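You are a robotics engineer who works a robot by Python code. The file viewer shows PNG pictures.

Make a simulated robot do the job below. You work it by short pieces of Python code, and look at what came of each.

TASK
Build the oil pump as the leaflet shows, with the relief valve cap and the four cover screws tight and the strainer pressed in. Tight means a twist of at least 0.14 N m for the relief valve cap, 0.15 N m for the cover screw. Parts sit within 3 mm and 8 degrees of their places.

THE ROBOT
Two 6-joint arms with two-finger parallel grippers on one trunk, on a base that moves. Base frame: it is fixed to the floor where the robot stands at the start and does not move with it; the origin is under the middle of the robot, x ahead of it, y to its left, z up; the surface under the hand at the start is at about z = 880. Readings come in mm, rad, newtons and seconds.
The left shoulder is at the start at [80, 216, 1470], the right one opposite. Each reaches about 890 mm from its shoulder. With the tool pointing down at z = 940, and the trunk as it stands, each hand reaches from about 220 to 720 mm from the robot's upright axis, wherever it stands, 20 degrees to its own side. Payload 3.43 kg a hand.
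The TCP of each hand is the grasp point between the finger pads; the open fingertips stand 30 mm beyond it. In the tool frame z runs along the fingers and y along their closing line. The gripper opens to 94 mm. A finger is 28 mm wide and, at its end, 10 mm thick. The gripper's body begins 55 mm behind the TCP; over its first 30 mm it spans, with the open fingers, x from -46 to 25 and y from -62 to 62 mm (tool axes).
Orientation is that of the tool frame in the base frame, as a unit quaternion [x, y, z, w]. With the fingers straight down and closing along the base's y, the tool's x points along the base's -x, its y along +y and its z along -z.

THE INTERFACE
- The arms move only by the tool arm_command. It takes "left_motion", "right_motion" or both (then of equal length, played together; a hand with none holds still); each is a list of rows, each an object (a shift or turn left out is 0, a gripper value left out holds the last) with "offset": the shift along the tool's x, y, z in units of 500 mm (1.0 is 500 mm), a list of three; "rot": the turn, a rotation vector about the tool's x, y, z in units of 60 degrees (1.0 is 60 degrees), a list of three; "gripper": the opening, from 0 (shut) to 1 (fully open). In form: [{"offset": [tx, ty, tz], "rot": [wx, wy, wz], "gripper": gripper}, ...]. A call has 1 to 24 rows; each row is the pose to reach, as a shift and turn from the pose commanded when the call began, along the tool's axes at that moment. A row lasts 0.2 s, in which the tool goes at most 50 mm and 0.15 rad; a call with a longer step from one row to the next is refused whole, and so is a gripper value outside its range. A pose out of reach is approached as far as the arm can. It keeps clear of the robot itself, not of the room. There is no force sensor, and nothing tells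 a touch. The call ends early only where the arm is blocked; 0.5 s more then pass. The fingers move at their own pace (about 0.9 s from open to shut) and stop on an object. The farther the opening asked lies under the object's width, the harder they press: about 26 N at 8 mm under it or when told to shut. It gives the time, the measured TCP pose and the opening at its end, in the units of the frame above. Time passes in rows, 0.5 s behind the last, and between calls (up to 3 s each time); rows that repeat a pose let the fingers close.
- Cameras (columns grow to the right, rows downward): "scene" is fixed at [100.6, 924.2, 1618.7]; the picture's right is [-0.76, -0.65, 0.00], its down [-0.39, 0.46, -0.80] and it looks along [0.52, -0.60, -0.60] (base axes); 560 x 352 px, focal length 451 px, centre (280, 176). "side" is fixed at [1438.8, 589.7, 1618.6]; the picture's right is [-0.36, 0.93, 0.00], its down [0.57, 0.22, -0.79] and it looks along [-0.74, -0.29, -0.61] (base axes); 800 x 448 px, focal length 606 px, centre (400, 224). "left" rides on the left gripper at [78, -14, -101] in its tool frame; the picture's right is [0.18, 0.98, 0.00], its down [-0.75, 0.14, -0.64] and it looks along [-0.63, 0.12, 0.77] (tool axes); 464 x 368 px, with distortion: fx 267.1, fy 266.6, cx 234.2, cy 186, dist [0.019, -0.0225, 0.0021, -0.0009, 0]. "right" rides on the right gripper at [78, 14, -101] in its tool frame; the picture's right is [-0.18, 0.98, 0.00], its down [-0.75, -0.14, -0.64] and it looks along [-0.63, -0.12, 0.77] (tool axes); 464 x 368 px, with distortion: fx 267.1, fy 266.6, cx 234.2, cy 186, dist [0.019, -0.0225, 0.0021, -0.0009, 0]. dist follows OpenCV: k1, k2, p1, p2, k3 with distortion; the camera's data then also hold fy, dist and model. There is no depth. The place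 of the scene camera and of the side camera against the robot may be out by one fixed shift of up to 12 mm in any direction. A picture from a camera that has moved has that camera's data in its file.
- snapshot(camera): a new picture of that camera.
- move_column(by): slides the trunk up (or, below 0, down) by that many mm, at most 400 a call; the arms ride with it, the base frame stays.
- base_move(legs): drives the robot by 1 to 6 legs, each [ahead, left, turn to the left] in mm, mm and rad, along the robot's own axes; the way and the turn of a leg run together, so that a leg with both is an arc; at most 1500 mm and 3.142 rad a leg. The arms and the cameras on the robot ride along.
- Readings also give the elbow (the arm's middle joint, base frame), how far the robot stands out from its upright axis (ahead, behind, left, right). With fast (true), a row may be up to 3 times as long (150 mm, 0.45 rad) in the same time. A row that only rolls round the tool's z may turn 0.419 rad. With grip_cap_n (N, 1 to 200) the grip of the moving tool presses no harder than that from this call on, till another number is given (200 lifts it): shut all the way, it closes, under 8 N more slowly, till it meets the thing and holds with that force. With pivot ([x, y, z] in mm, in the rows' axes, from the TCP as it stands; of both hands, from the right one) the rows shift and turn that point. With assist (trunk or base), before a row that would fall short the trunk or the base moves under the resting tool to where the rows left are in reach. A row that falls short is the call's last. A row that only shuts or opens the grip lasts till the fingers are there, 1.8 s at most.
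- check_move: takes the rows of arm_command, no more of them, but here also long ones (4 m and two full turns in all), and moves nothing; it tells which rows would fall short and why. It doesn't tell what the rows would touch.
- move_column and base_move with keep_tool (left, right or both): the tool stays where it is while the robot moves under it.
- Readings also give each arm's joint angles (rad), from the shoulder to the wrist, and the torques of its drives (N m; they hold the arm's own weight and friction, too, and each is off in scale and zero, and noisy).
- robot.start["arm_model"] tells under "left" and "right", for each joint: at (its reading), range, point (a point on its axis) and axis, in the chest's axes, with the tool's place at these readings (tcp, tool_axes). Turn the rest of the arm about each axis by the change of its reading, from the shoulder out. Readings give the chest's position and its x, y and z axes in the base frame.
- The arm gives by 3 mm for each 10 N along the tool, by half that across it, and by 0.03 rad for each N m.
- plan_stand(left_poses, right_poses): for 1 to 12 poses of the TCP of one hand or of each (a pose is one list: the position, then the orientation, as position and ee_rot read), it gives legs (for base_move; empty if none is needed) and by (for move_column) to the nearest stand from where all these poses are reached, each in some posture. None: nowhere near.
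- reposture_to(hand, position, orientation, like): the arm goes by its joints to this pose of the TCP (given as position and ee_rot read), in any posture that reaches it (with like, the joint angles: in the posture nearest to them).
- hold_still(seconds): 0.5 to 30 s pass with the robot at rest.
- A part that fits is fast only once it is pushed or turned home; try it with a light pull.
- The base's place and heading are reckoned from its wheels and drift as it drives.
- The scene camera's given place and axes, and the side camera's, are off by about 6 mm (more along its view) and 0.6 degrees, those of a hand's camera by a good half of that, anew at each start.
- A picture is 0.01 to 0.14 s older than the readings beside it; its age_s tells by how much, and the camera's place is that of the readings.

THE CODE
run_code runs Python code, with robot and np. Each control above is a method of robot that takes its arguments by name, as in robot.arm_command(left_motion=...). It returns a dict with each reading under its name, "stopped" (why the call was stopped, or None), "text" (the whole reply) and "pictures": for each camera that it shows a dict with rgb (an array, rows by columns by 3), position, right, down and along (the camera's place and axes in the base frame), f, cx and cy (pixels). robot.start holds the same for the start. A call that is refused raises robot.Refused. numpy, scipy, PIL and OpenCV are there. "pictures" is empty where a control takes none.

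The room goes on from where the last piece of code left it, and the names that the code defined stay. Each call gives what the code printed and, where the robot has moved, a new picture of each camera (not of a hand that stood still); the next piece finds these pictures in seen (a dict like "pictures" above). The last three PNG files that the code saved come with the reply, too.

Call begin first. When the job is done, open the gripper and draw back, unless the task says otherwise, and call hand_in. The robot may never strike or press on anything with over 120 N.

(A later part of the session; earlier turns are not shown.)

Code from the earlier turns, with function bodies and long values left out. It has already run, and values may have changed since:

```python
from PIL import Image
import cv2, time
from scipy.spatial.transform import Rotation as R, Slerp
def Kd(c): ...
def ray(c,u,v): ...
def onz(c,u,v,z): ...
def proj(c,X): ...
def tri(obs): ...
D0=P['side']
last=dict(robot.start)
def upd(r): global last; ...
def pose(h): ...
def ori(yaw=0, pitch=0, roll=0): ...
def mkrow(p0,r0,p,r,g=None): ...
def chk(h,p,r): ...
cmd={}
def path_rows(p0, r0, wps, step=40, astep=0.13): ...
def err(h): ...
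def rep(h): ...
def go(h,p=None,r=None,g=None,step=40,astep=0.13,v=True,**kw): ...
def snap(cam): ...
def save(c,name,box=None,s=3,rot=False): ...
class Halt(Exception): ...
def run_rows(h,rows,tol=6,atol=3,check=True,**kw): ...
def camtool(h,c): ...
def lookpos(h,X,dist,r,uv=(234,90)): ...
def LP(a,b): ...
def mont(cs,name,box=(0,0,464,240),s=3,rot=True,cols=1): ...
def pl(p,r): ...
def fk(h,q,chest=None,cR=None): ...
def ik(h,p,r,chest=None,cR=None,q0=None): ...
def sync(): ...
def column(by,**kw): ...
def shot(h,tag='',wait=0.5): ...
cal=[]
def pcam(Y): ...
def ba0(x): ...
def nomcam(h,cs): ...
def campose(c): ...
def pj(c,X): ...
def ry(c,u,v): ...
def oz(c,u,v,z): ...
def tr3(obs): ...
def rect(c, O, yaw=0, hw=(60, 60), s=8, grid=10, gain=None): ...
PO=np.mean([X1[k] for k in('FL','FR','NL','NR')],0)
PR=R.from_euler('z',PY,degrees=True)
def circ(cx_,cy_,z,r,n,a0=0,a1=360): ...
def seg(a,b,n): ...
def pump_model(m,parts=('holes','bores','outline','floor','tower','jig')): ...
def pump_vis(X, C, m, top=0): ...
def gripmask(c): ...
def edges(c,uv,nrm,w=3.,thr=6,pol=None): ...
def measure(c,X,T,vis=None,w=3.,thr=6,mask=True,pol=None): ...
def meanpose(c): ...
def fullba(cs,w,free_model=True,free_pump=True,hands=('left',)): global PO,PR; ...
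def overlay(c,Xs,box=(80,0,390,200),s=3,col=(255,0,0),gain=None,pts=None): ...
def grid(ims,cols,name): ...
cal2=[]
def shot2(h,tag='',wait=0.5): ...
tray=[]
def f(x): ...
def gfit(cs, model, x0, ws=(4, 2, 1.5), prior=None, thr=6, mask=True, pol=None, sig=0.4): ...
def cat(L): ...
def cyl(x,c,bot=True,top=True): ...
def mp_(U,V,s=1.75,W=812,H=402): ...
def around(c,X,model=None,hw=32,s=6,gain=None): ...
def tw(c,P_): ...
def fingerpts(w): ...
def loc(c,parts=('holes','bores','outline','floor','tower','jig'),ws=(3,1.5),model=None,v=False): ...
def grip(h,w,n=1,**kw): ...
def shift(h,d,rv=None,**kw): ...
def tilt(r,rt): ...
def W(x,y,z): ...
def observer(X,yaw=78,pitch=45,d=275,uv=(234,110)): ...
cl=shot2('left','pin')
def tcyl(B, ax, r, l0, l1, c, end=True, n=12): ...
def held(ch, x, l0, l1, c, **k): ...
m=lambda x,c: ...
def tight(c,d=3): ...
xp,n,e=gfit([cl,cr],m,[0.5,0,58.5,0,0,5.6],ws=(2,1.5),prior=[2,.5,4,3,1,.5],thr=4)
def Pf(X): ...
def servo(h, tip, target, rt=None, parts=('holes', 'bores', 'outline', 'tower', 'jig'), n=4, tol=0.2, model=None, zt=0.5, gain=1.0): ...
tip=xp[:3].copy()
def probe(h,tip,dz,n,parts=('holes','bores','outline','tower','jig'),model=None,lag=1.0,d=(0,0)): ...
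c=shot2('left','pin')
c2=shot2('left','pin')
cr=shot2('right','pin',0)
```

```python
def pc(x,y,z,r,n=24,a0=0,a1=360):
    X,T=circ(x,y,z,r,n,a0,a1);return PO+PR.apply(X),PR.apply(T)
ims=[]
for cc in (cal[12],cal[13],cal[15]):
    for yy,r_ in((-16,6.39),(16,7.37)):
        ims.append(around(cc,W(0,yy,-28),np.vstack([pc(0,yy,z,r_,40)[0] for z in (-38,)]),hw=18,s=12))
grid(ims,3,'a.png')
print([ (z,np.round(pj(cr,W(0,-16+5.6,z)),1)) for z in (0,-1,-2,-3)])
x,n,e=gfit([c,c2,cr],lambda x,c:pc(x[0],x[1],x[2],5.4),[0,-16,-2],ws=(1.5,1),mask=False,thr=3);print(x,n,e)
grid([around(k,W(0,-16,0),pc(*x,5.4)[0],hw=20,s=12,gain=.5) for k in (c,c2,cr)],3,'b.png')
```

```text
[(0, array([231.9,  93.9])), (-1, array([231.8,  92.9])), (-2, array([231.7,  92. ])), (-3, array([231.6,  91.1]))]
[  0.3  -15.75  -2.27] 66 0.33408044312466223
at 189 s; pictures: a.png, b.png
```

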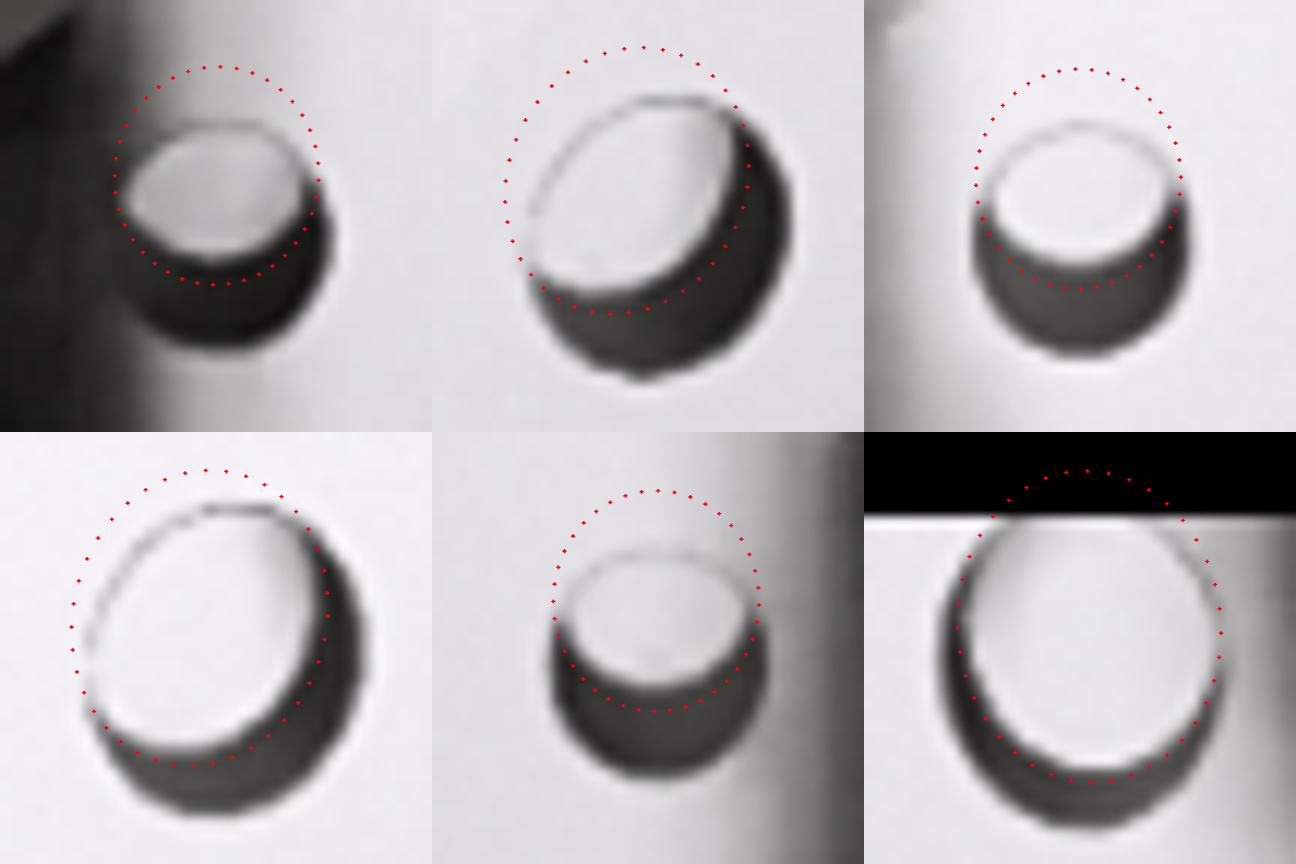

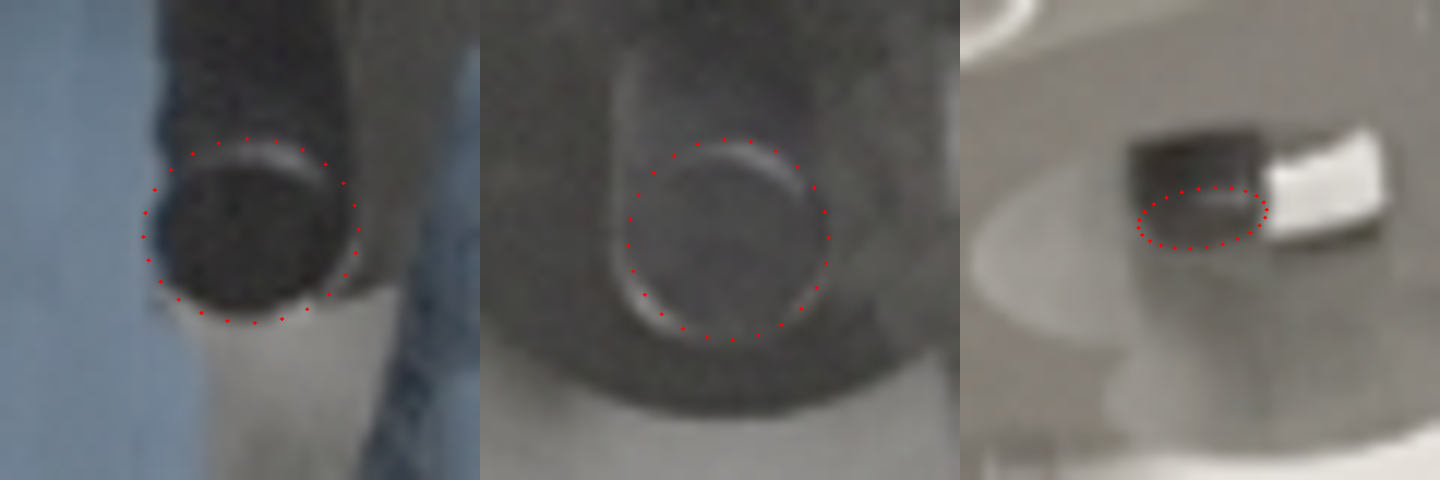

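```python
go('left',W(0,-16,48),g=0);grip('left',0)
ft=np.array([0,0,30.])
c=servo('left',ft,[0,-16,3],ori(0),n=2,tol=0.7,zt=1)
c=probe('left',ft,-2,7,lag=5.5)
shift('left',[0,0,25],step=10,v=False);go('left',W(25,-10,65),g=60/94)
c2=shot2('left','pin');loc(c2,('holes','bores','outline','tower','jig'));cr=shot2('right','pin',0);loc(cr)
x,n,e=gfit([c2,cr],lambda x,c:pc(x[0],x[1],x[2],5.4),[0,-16,-2],ws=(1.5,1),mask=False,thr=3);print(x,n,e)
grid([around(k,W(0,-16,0),pc(*x,5.4)[0],hw=20,s=12,gain=.5) for k in (c2,cr)],3,'b.png')
```

```text
left at [641.4 389.6 986.5] err [-2.92  0.61  0.17] aerr [ 0.23 -0.11 -0.23] w 0.0 q [-0.356, 0.063, 0.0, 1.763, -0.003, -1.824, 0.244] t 190.6
 tip [ -2.99 -15.08  17.85] tilt [ 0.18 -0.03 -0.13]
 tip [  0.43 -15.99   1.94] tilt [ 0.2  -0.02 -0.11]
 tip [  0.74 -16.02   3.72] tilt [ 0.17 -0.07 -0.13]
 tip [  0.94 -16.03   1.52] lag -0.20 tilt [ 0.39 -0.06 -0.23] w 0.0 tq [-0.65, 9.03, -0.05, 6.5, 0.06, -0.12, 0.04]
 tip [  1.07 -16.03   0.27] lag 0.55 tilt [ 0.39 -0.07 -0.22] w 0.0 tq [-0.48, 9.29, -0.05, 6.61, 0.07, -0.1, 0.05]
 tip [  0.96 -15.71  -1.17] lag 1.11 tilt [ 0.33 -0.18 -0.24] w 0.0 tq [-0.74, 8.2, -0.11, 5.05, -0.01, -0.22, 0.05]
 tip [  1.15 -15.94  -1.22] lag 3.06 tilt [ 0.34 -0.18 -0.24] w 0.0 tq [-0.86, 7.34, 0.11, 4.77, 0.02, -0.07, 0.08]
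 tip [  1.14 -15.87  -1.22] lag 5.06 tilt [ 0.01 -0.34  0.09] w 0.0 tq [-0.46, 4.94, -0.35, 2.89, -0.12, -0.09, 0.0]
 tip [  1.18 -16.    -1.24] lag 7.04 tilt [ 0.13 -0.31  0.1 ] w 0.0 tq [-1.02, 4.63, 0.01, 1.47, 0.21, 0.47, 0.05]
left at [ 666.5  396.4 1004.1] err [-3.02  2.34  0.77] aerr [-0.02 -0.14  0.12] w 60.2 q [-0.321, 0.134, 0.0, 1.733, 0.003, -1.864, 0.216] t 202.1
[  0.6  -15.54  -2.3 ] 45 0.2688104213434062
at 203 s; pictures: scene, side, b.png
```

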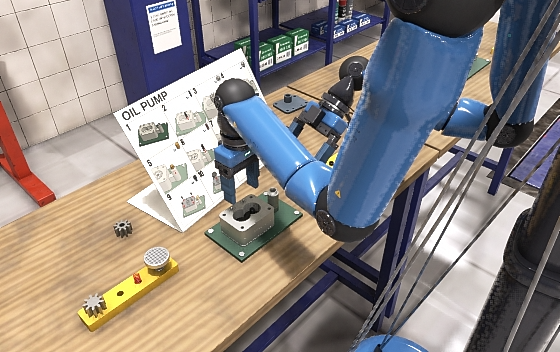

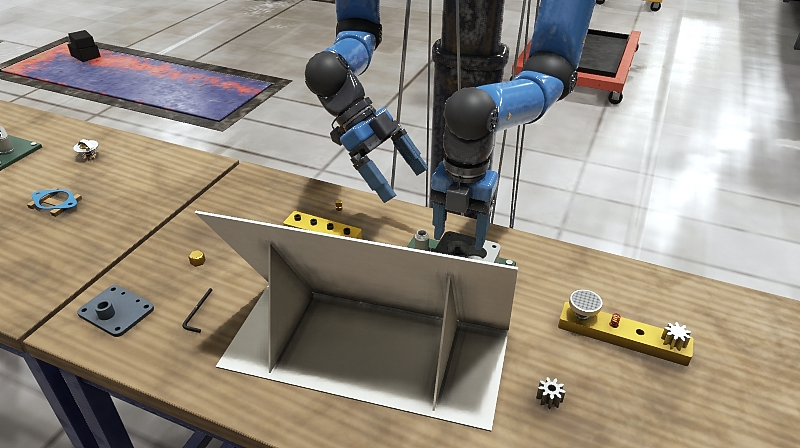

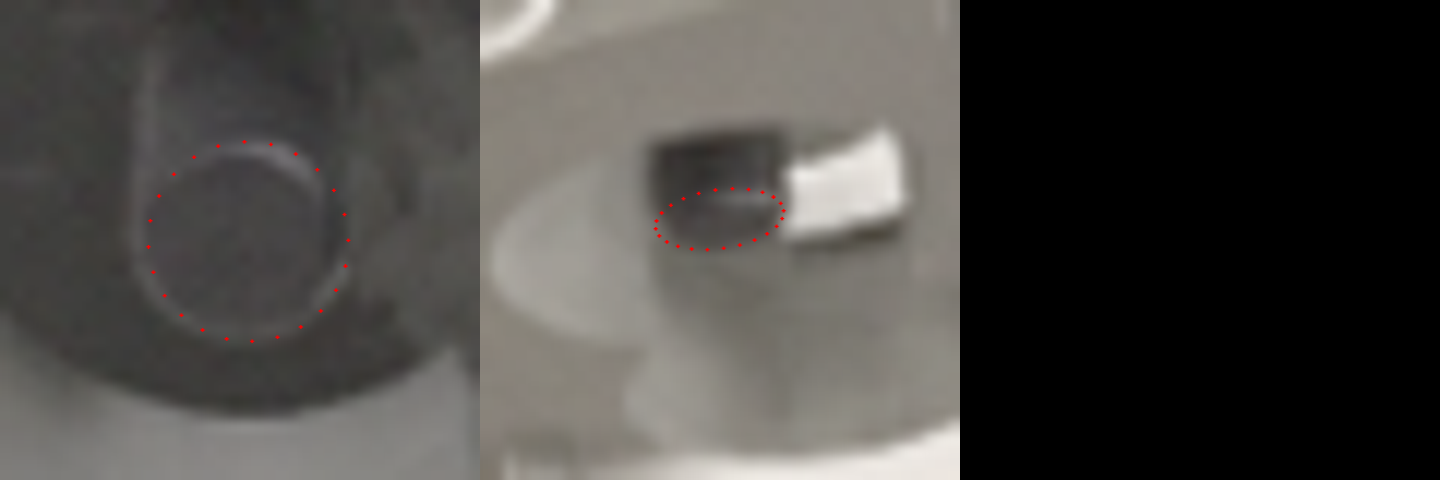

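```python
grid([overlay(c,None,(0,0,464,260),1.75) for c in (cal2[9],cal2[7],cal2[10],tray[1],tray[2],tray[0])],2,'a.png')
print(onz(D0,491,429,882),onz(D0,508,329,882),onz(D0,217,366,882))
```

```text
[933.05 529.42 882.  ] [741.69 508.91 882.  ] [977.01 110.8  882.  ]
at 203 s; pictures: a.png
```

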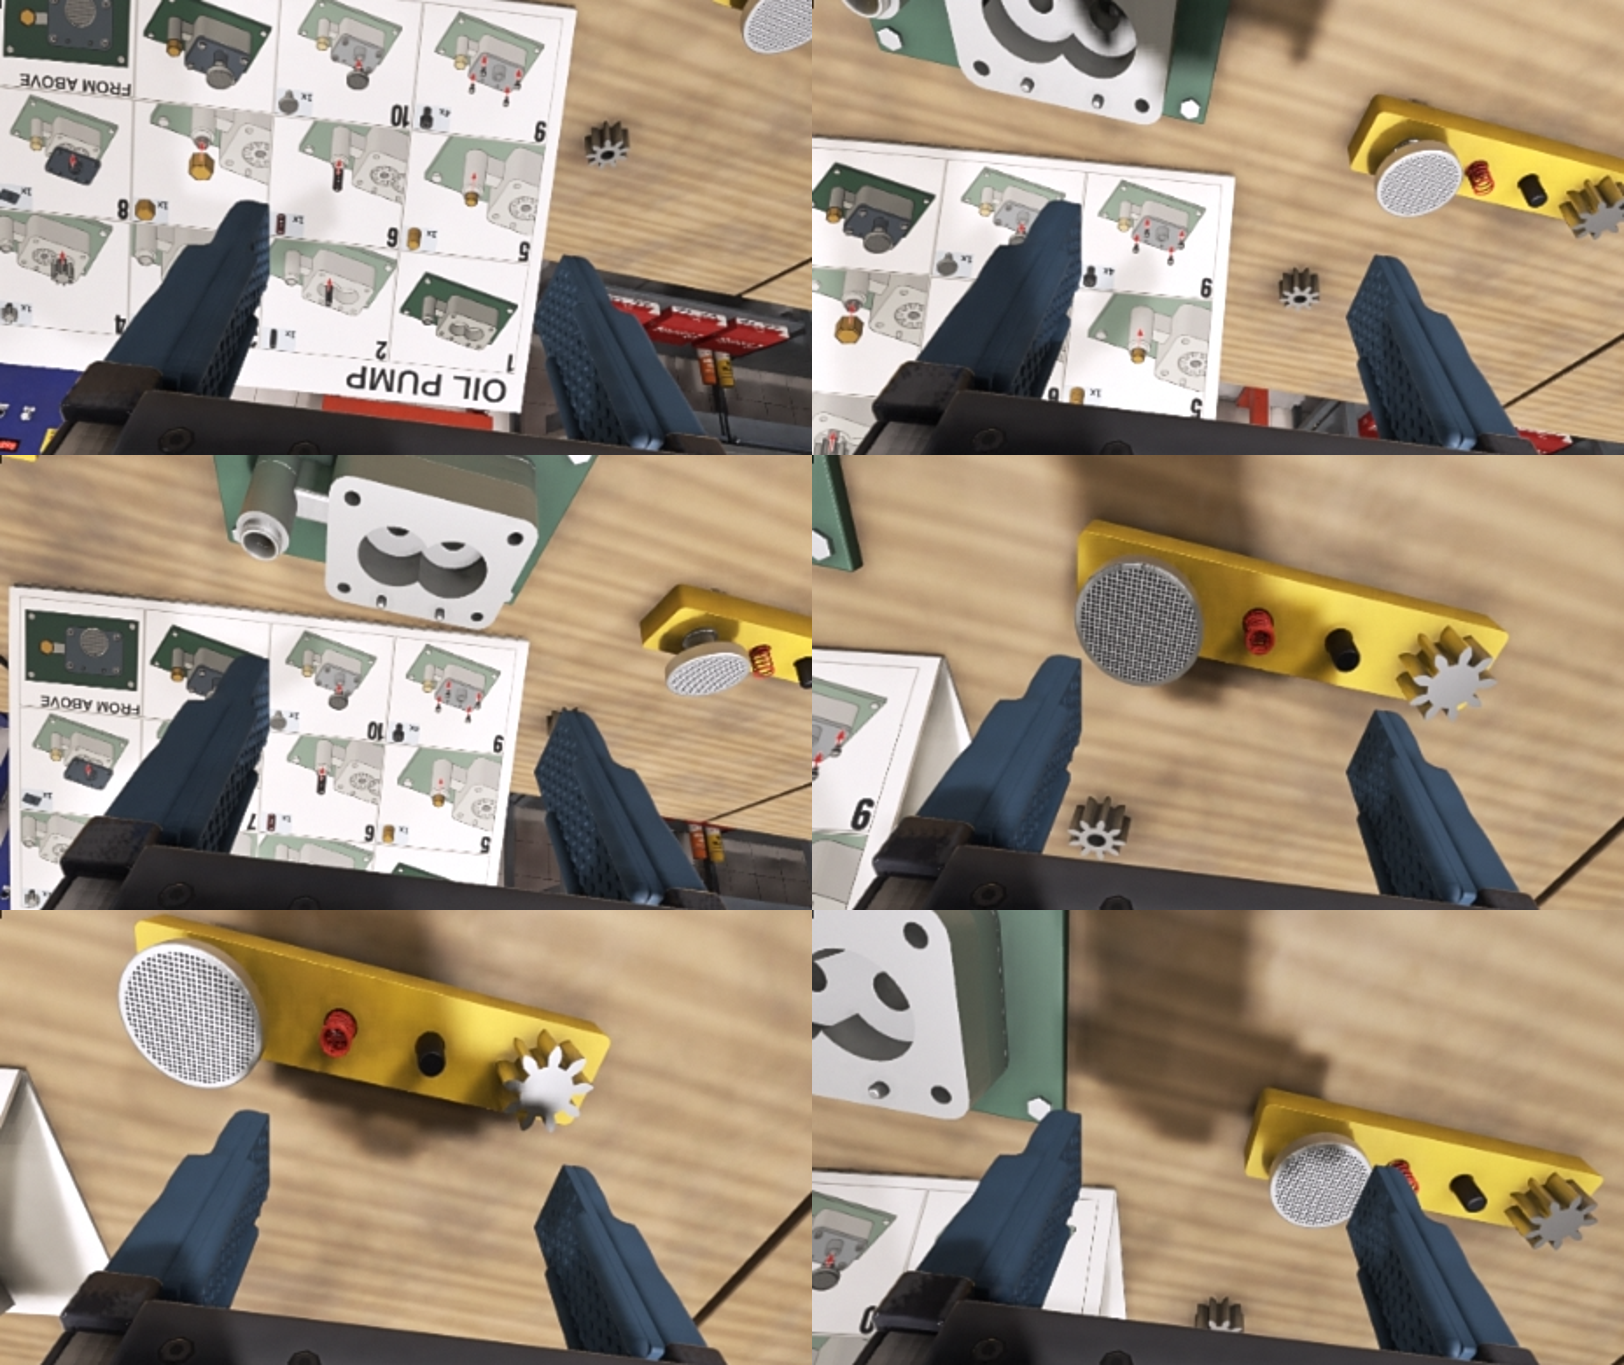

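```python
m2=lambda U,V: mp_(U,V,1.75,812,455)
LBL=tr3([(cal2[9],*m2(577,11)),(cal2[7],*m2(1234,177)),(cal2[10],*m2(528,641)),(tray[1],*m2(945,657)),(tray[0],*m2(1116,1191))]);print(LBL)
G0=tr3([(cal2[9],*m2(607,155)),(cal2[7],*m2(1300,298)),(tray[1],*m2(1096,839))]);print(G0)
# left edge: plane from two views
def plane(c,a,b):
    p,d1=ry(c,*a);_,d2=ry(c,*b);n=np.cross(d1,d2);return p,n/np.linalg.norm(n)
p,nn=plane(tray[1],m2(945,657),m2(893,850));o,d=ry(cal2[9],*m2(523,412));t=((p-o)@nn)/(d@nn);print('TL',o+t*d)
print(oz(cal2[10],*m2(10,587),884))
for cz in (1460,1440,1420):
    for z in (918,960,1000):
        print(cz,z,ik('left',np.array([*G0[0][:2],z]),ori(-80),np.array([220.4,260,cz]),np.array(last['chest axes']).T,q0=[0,.8,0,.7,0,-1.5,-1.5]))
```

```text
(array([750.28, 510.25, 883.72]), [array([-0.3, -0.1]), array([ 0.5, -0.1]), array([ 0.3, -0.2]), array([-0.1,  0.3]), array([-0.4,  0.1])])
(array([854.96, 594.29, 903.62]), [array([0.3, 0. ]), array([-0.5,  0.2]), array([ 0.3, -0.3])])
TL [ 900.62  529.06 1143.49]
[796.99  90.44 884.  ]
1460 918 (array([ 0.08,  0.84,  0.46,  0.  , -1.3 , -1.59]), np.float64(2.4341556297585736e-13))
1460 960 (array([ 0.08,  0.75,  0.76,  0.  , -1.51, -1.59]), np.float64(2.912400085285428e-13))
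1460 1000 (array([ 0.08,  0.73,  0.92,  0.  , -1.65, -1.59]), np.float64(2.0572423841196368e-13))
1440 918 (array([ 0.08,  0.78,  0.63,  0.  , -1.42, -1.59]), np.float64(3.6970021697467805e-13))
1440 960 (array([ 0.08,  0.74,  0.85,  0.  , -1.59, -1.59]), np.float64(2.594680286899632e-13))
1440 1000 (array([ 0.08,  0.73,  0.98, -0.  , -1.72, -1.59]), np.float64(4.3937108348360575e-13))
1420 918 (array([ 0.08,  0.75,  0.75,  0.  , -1.5 , -1.59]), np.float64(7.848690014608993e-14))
1420 960 (array([ 0.08,  0.73,  0.92,  0.  , -1.65, -1.59]), np.float64(2.0572423841196368e-13))
1420 1000 (array([ 0.08,  0.74,  1.04, -0.  , -1.78, -1.59]), np.float64(4.512929093752183e-12))
at 203 s; pictures: none, as the robot has not moved
```

```python
go('right',[590,130,1100],ori(50,40))
go('left',[700,620,1030],ori(-40),g=60/94)
column(-65)
gv=[]
for p,rr in [([790,625,985],ori(-40)),([850,610,975],ori(-85)),([850,585+5,975],ori(-100))]:
    go('left',p,rr,v=False,step=25);gv.append(shot2('left','gear'))
DG0=tr3([(tray[1],*mp_(1456,229)),(tray[2],*mp_(549,582)),(tray[3],*mp_(1312,718)),(tray[5],*mp_(1387,881)),(tray[4],*mp_(419,1065))]);print(DG0)
grid([rect(c,G0[0],0,(25,25),10,10,gain=.7) for c in gv]+[rect(c,DG0[0],0,(25,25),10,10) for c in (tray[2],tray[5],tray[1])],3,'a.png')
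```

```text
right at [ 587.7  132.  1103.8] err [-2.3  2.   3.8] aerr [ 0.08  0.05 -0.11] w 93.9 q [0.23, -0.443, 0.0, 2.44, 0.569, -1.567, -0.866] t 203.8
left at [ 701.   623.8 1029.6] err [ 1.   3.8 -0.4] aerr [ 0.04  0.11 -0.13] w 60.2 q [0.213, 0.278, 0.0, 1.623, -0.002, -1.899, -1.023] t 206.1
chest [220.2, 258.6, 1442.3] [-773.0, 67.0]
(array([697.33, 756.34, 924.47]), [array([-0.4, -0.2]), array([-1.1, -0.1]), array([ 0.5, -0.9]), array([-0.4,  1.3]), array([0.5, 1.7])])
at 214 s; pictures: scene, right, left, side, a.png
```

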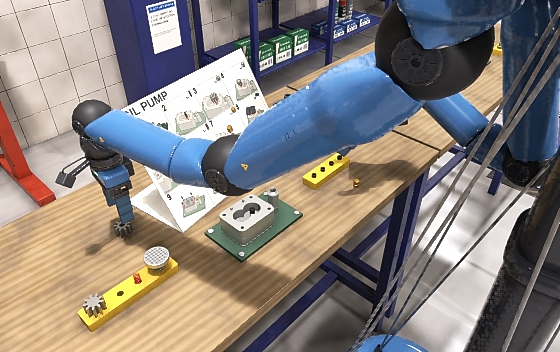

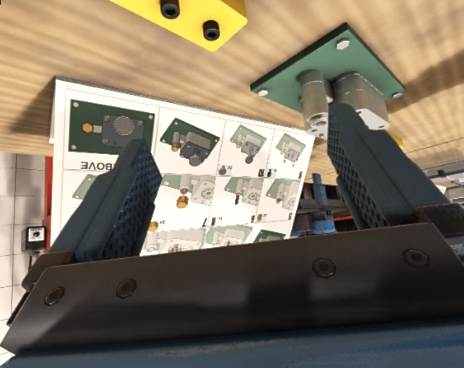

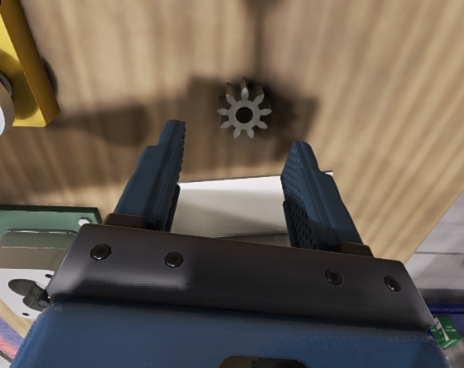

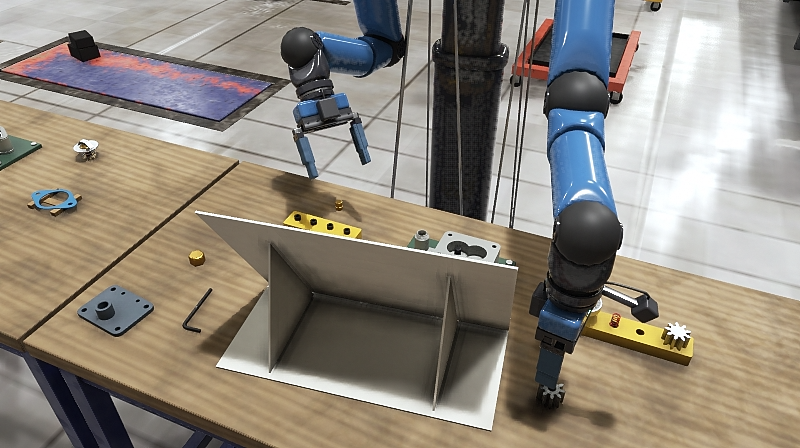

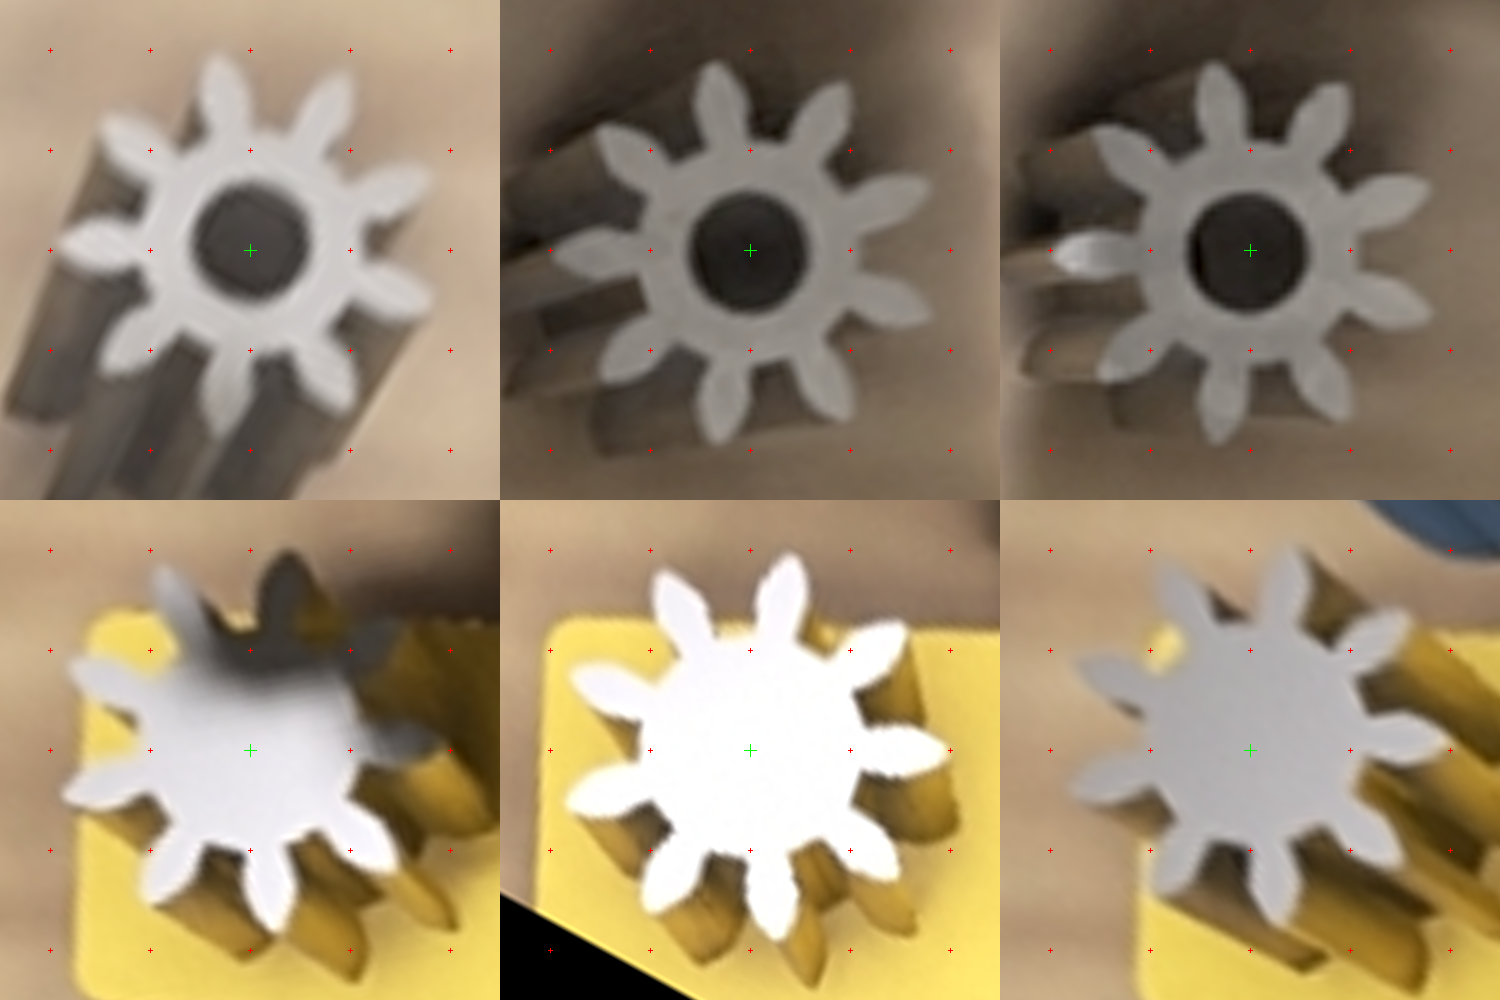

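```python
prof=np.array([[11.9,2.05],[13,2.3],[14.5,2.5],[16,2.25],[17.3,1.75],[18.5,1.1]])
def gearpts(ph,hole=0,k=1.0):
    P_=[];T_=[]
    tg=np.gradient(prof,axis=0);tg/=np.linalg.norm(tg,axis=1)[:,None]
    for i in range(9):
        a=np.radians(ph+40*i);M=np.array([[np.cos(a),-np.sin(a)],[np.sin(a),np.cos(a)]])
        P_+=[(prof*[1,-1])@M.T,prof@M.T];T_+=[(tg*[1,-1])@M.T,-tg@M.T]
        a+=np.radians(20);P_.append([[11.3*np.cos(a),11.3*np.sin(a)]]);T_.append([[-np.sin(a),np.cos(a)]])
    P_=np.vstack(P_)*k;T_=np.vstack(T_);X=np.c_[P_,0*P_[:,0]];T=np.c_[T_,0*T_[:,0]]
    if hole: X,T=cat([(X,T),circ(0,0,0,hole,24)])
    return X,T
def gearm(x,c,hole=6.1):
    X,T=gearpts(x[3],hole);return X+x[:3],T
gx,n,e=gfit(gv,gearm,[*G0[0],90],ws=(2,1.2,1));print(gx,n,e)
dgx,n,e=gfit(tray[1:],lambda x,c:gearm(x,c,0),[*DG0[0],-90],ws=(2,1.2,1));print(dgx,n,e)
for c in gv:
    x,n,e=gfit([c],lambda x,c:gearm(np.array([x[0],x[1],gx[2],x[2]]),c),[gx[0],gx[1],gx[3]],ws=(1.5,1));print(x,e)
yaw=-80+(gx[3]-90)
def aim(h,p,r,n=2,tol=0.6,**kw):
    # move so the measured pose (mean of two readings) is at p
    for i in range(n):
        c=shot2(h,'aim');e=np.array(p)-c['mp']
        if np.linalg.norm(e)<tol and i>0: break
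        go(h,cmd[h][0]+e,r,v=False,**kw)
gc=gx[:3]+ori(yaw).apply([0,0.57,0])
go('left',[gc[0],gc[1],945],ori(yaw),g=50/94,step=15)
c=shot2('left','gear');x,n,e=gfit([c],lambda x,c:gearm(np.array([x[0],x[1],gx[2],x[2]]),c),[gx[0],gx[1],gx[3]],ws=(2,1));print(x,e,'tool',c['mp'],tilt(c['mr'],ori(yaw)))
print('gear in tool',c['mr'].inv().apply(np.r_[x[:2],gx[2]]-c['mp']))
Image.fromarray(around(c,gx[:3],gearm(np.array([x[0],x[1],gx[2],x[2]]),c)[0],hw=60,s=7,gain=.7)).save('a.png')
```

```text
[854.57 595.04 904.81  90.62] 423 0.15479892431817383
[698.6  756.12 924.63 -92.16] 554 0.30270547281620575
[854.76 594.6   90.5 ] 0.08965984885551131
[854.46 595.13  90.55] 0.06973706158458574
[854.6  595.12  90.58] 0.09157645927828062
left at [853.6 597.1 944.6] err [-1.53  1.95 -0.4 ] aerr [-0.18  0.15  0.34] w 50.5 q [0.089, 0.752, 0.0, 0.771, 0.002, -1.524, -1.578] t 214.9
[854.86 596.23  90.59] 0.12706593478687284 tool [854.67 597.3  943.84] [-0.11  0.11  0.25]
gear in tool [-1.03  0.08 39.03]
at 215 s; pictures: scene, left, side, a.png
```

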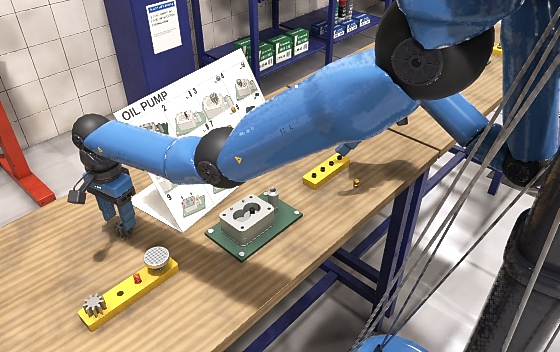

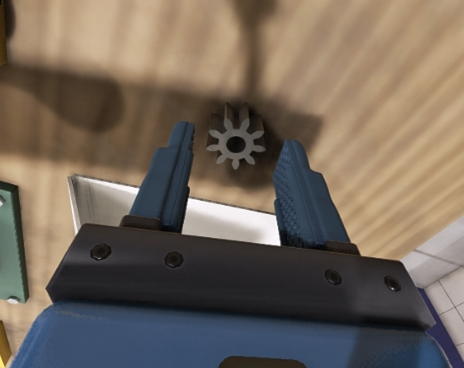

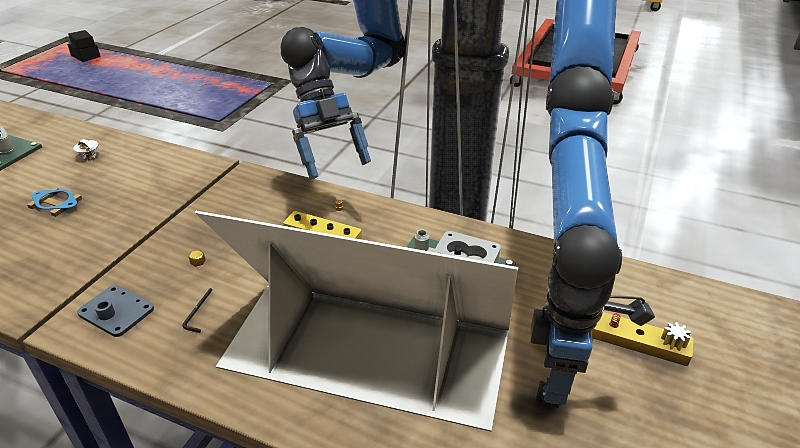

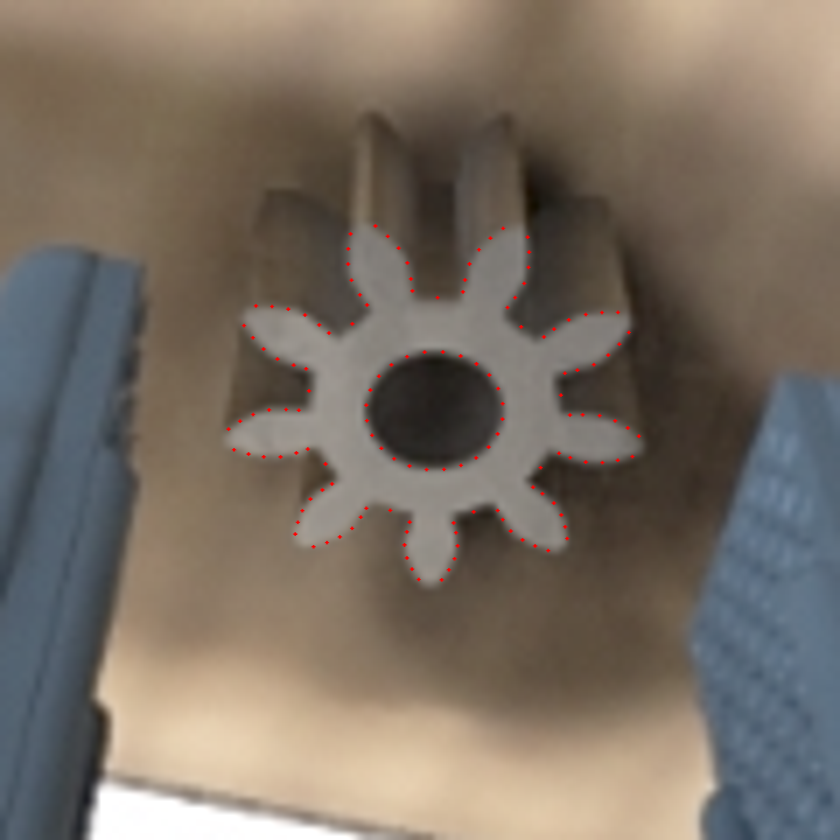

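```python
shift('left',cmd['left'][1].apply([-1.3,0.6,17.5]),step=8)
c0_=shot2('left','gear')
print(grip('left',40));print(grip('left',26))
c1=shot2('left','gear');print(c1['mp'])
shift('left',[0,0,20],step=8);
c2=shot2('left','gear');print(c2['w'])
def gear_in_hand(cs,ch,x0,hole=6.1,prior=(3,1,2,5,2,2),ws=(2,1.2)):
    def m(x,c):
        X,T=gearpts(x[3],hole);Rt=R.from_rotvec(np.radians([x[4],x[5],0]));r=ch.get('fr',ch['mr'])
        return tw(ch,Rt.apply(X)+x[:3]),r.apply(Rt.apply(T))
    for c in cs: tight(c)
    x,n,e=gfit(cs,m,x0,ws=ws,prior=prior);print('gear in hand',x,n,e);return x,m
xg,mg=gear_in_hand([c2],c2,[0,-0.5,21,90,0,0],prior=(3,1,.01,5,.01,.01))
grid([around(k,tw(k,[0,0,21]),mg(xg,k)[0] if k is c2 else None,hw=50,s=5,gain=.7) for k in (c0_,c1,c2)],3,'a.png')
```

```text
left at [856.  595.  928.1] err [0.04 1.02 0.6 ] aerr [-0.    0.    0.26] w 50.5 q [0.086, 0.782, 0.0, 0.66, 0.002, -1.443, -1.576] t 216.3
40.4
36.6
[856.35 595.19 927.74]
left at [855.8 594.4 947.7] err [-0.16  0.42  0.2 ] aerr [-0.    0.    0.26] w 36.6 q [0.086, 0.756, 0.0, 0.773, 0.002, -1.531, -1.576] t 219.5
36.6
gear in hand [ 1.49 -0.84 21.   90.16  0.    0.  ] 126 0.18729656573604633
at 220 s; pictures: scene, left, side, a.png
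```

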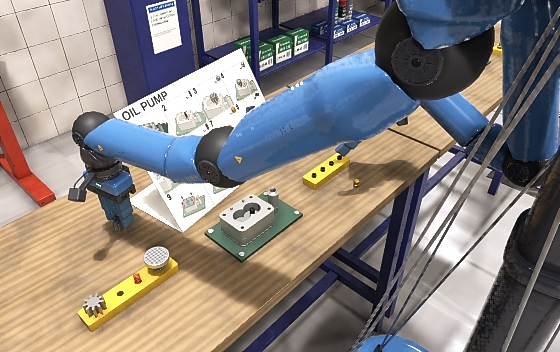

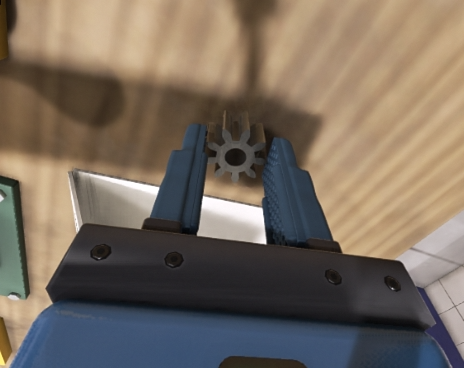

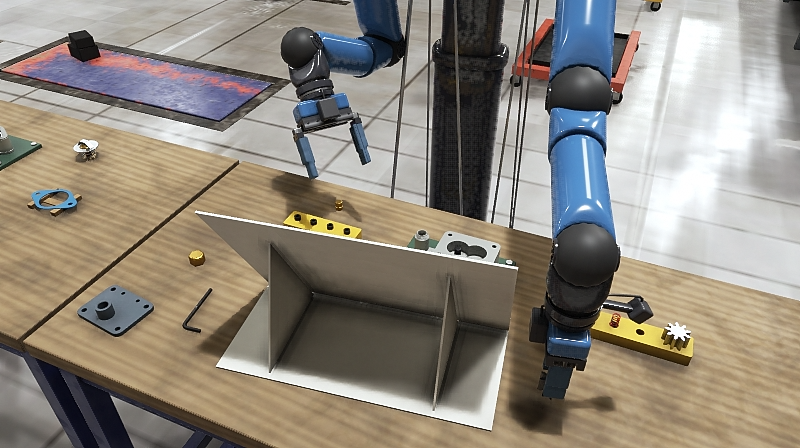

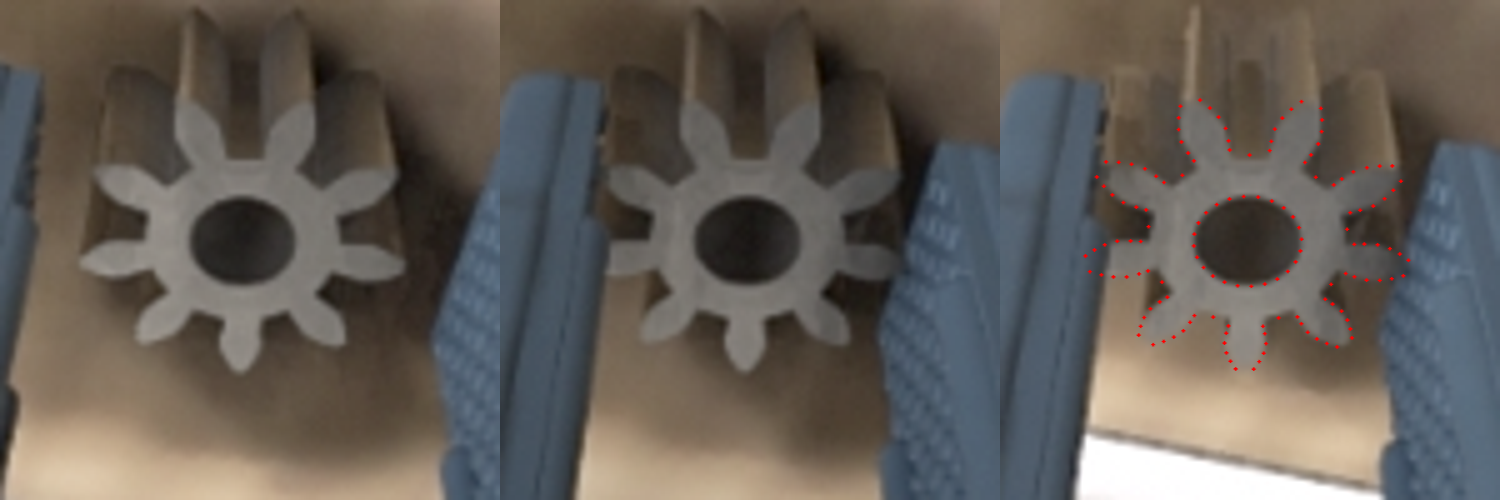

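```python
shift('left',[0,8,45],v=False)
go('left',[740,620,1010],ori(-50),v=False)
column(63)
go('left',[660,480,1025],ori(0),v=False)
go('left',W(0,-16,70),ori(-2.1))
p,rr=observer(W(0,-16,20));go('right',p,rr)
cl=shot2('left','gear');cr=shot2('right','gear',0);loc(cl,('holes','outline','tower','jig'),v=True);loc(cr,('holes','outline','tower','jig'),v=True)
def gear_side(x,c,ch,H=24.):
    Rt=R.from_rotvec(np.radians([x[4],x[5],0]));X,T=gearpts(x[3]);return tw(ch,Rt.apply(X+[0,0,H])+x[:3]),ch['fr'].apply(Rt.apply(T))
xg,mg=gear_in_hand([cl],cl,[0.2,-0.6,23.3,90,0,0],prior=(3,1,.01,5,.01,.01))
grid([around(cl,tw(cl,[0,0,30]),np.vstack([mg(xg,cl)[0],gear_side(xg,cl,cl)[0]]),hw=45,s=8,gain=.6),around(cr,tw(cl,[0,0,35]),np.vstack([mg(xg,cl)[0][::2],gear_side(xg,cr,cl)[0]]),hw=36,s=10,gain=.7)],2,'a.png')
grid([around(cl,tw(cl,[0,0,30]),None,hw=45,s=8,gain=.6),around(cr,tw(cl,[0,0,35]),None,hw=36,s=10,gain=.7)],2,'b.png')
```

```text
chest [220.2, 257.8, 1503.9] [-836.0, 4.0]
left at [ 644.   390.4 1006.5] err [-0.31  1.42 -1.83] aerr [0.12 0.11 0.15] w 36.6 q [-0.351, 0.084, 0.0, 1.815, 0.002, -1.902, 0.208] t 227.0
right at [ 606.9  261.4 1043.2] err [-1.11  1.62  0.39] aerr [-0.04 -0.3   0.01] w 93.9 q [-0.15, -0.251, 0.0, 2.075, 0.689, -1.433, -1.063] t 228.3
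loc n 178 d [ 0.2   0.34 -0.55  0.18 -0.06  0.05] sd [0.07 0.07 0.08] med 0.34
loc n 188 d [ 0.46 -0.4   0.11 -0.12 -0.38 -0.28] sd [0.17 0.22 0.18] med 0.32
gear in hand [-0.02 -0.53 23.3  90.26  0.    0.  ] 131 0.13920585746276848
at 229 s; pictures: scene, right, left, side, a.png, b.png
```

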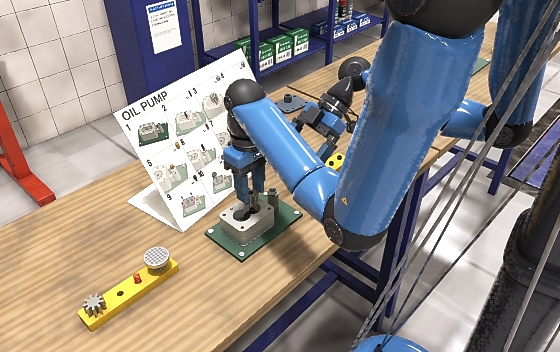

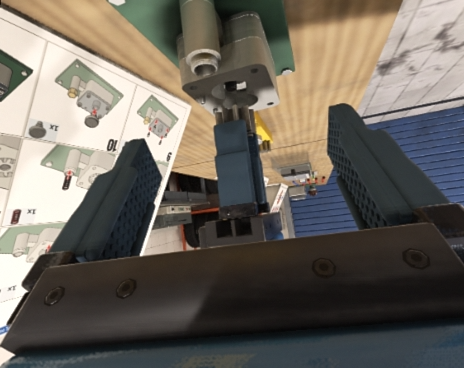

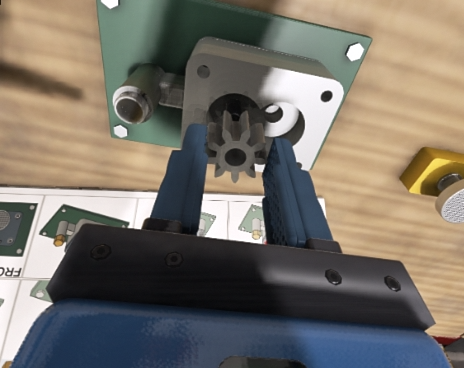

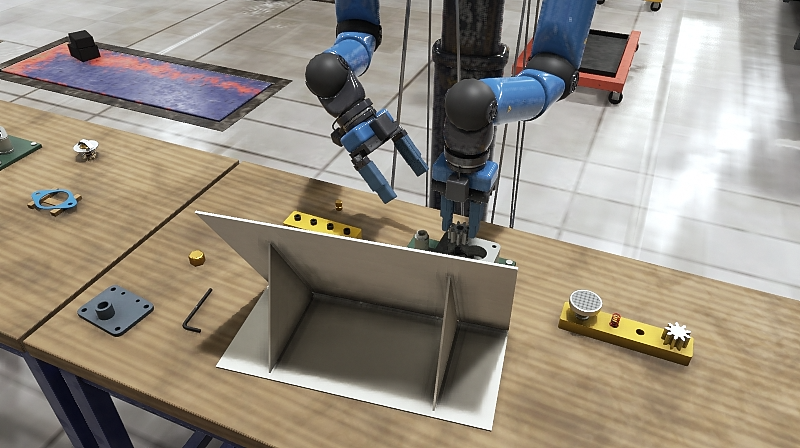

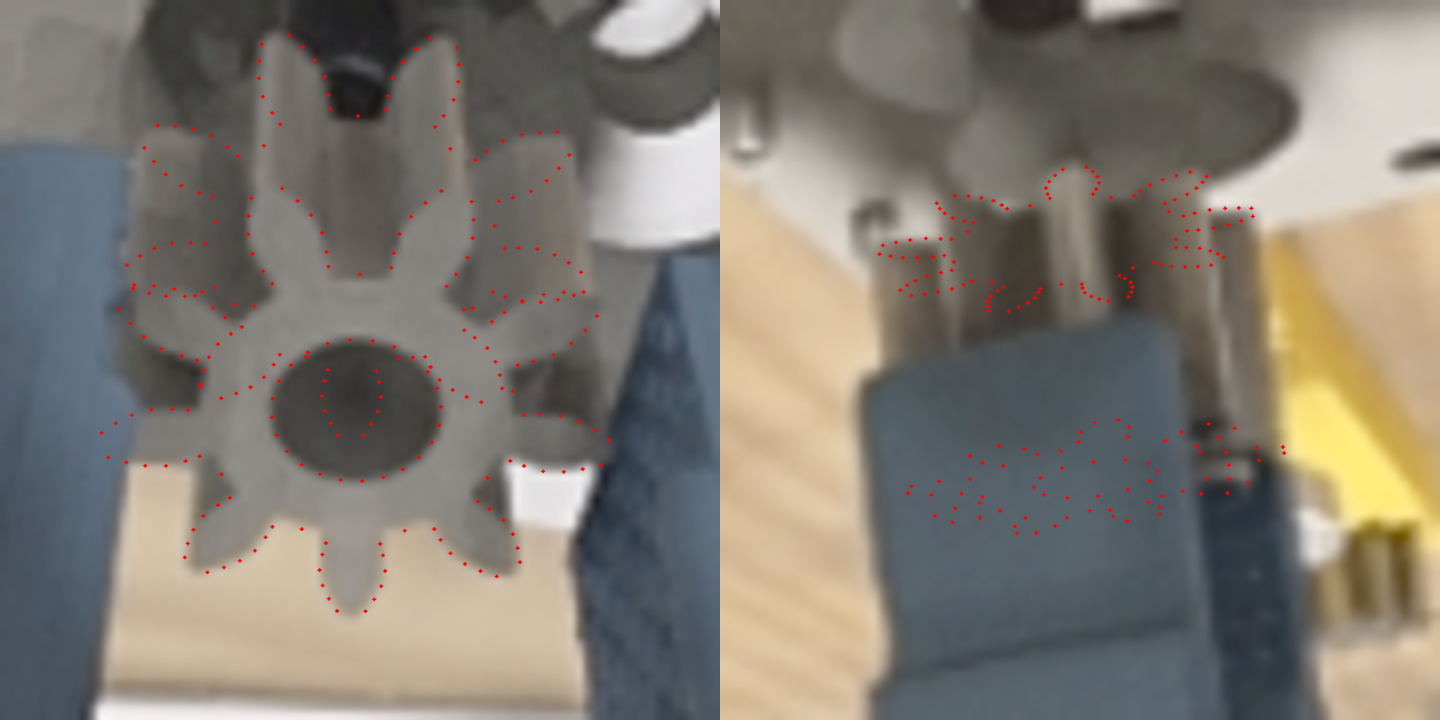

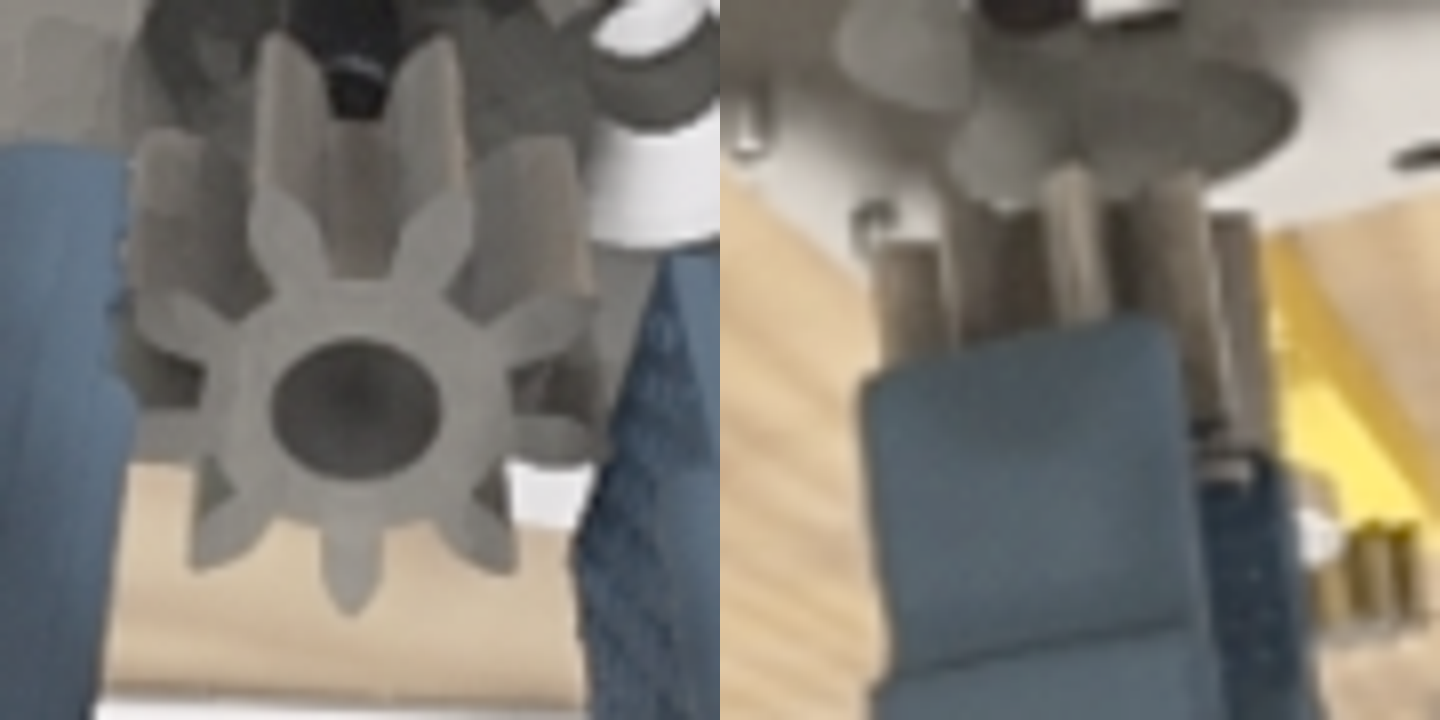

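```python
PT=('holes','outline','tower','jig')
tip=np.array([0,-0.53,47.3])
c=servo('left',tip,[0.1,-15.9,4],ori(-2.1),PT,n=1,zt=1)
c=servo('left',tip,[0.1,-15.9,1.3],ori(-2.1),PT,n=6,zt=0.7,gain=0.6,tol=0.2)
c=probe('left',tip,-1.5,4,PT,lag=1.3)
cr=shot2('right','gear',0)
grid([around(c,tw(c,[0,0,30]),mg(xg,c)[0][:0],hw=45,s=8,gain=.6),around(cr,tw(c,[0,0,35]),None,hw=36,s=10,gain=.7)],2,'b.png')
```

```text
tip [ -0.16 -15.25  22.1 ] tilt [-0.05  0.31  0.13]
 tip [  0.24 -16.36   5.35] tilt [-0.05 -0.21  0.18]
 tip [  0.24 -16.4    5.38] tilt [-0.05 -0.22  0.18]
 tip [ -0.18 -16.6    2.18] tilt [ 0.18  0.04 -0.19]
 tip [  0.76 -15.92   2.53] tilt [ 0.18  0.01 -0.21]
 tip [  0.2  -16.58   1.91] tilt [ 0.19  0.01 -0.18]
 tip [  0.23 -16.58   1.93] tilt [ 0.19  0.   -0.19]
 tip [ -0.04 -15.82   1.74] tilt [ 0.18  0.02 -0.19]
 tip [ -0.26 -15.08  -0.42] lag -0.66 tilt [ 0.27  0.13 -0.09] w 36.6 tq [-0.71, 9.46, -0.02, 6.7, 0.04, -0.1, 0.01]
 tip [ -0.09 -15.1   -1.91] lag -0.65 tilt [ 0.25  0.14 -0.08] w 36.6 tq [-0.65, 9.11, -0.29, 6.71, -0.03, -0.12, 0.02]
 tip [ -0.15 -15.46  -3.  ] lag -0.24 tilt [ 0.22  0.19 -0.09] w 36.6 tq [-0.57, 9.44, -0.19, 6.77, -0.08, 0.01, 0.03]
 tip [ -0.46 -15.12  -4.54] lag -0.27 tilt [ 0.17  0.12 -0.11] w 36.6 tq [-0.05, 8.7, -0.26, 6.77, -0.2, -0.18, 0.05]
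at 240 s; pictures: scene, left, side, b.png
```

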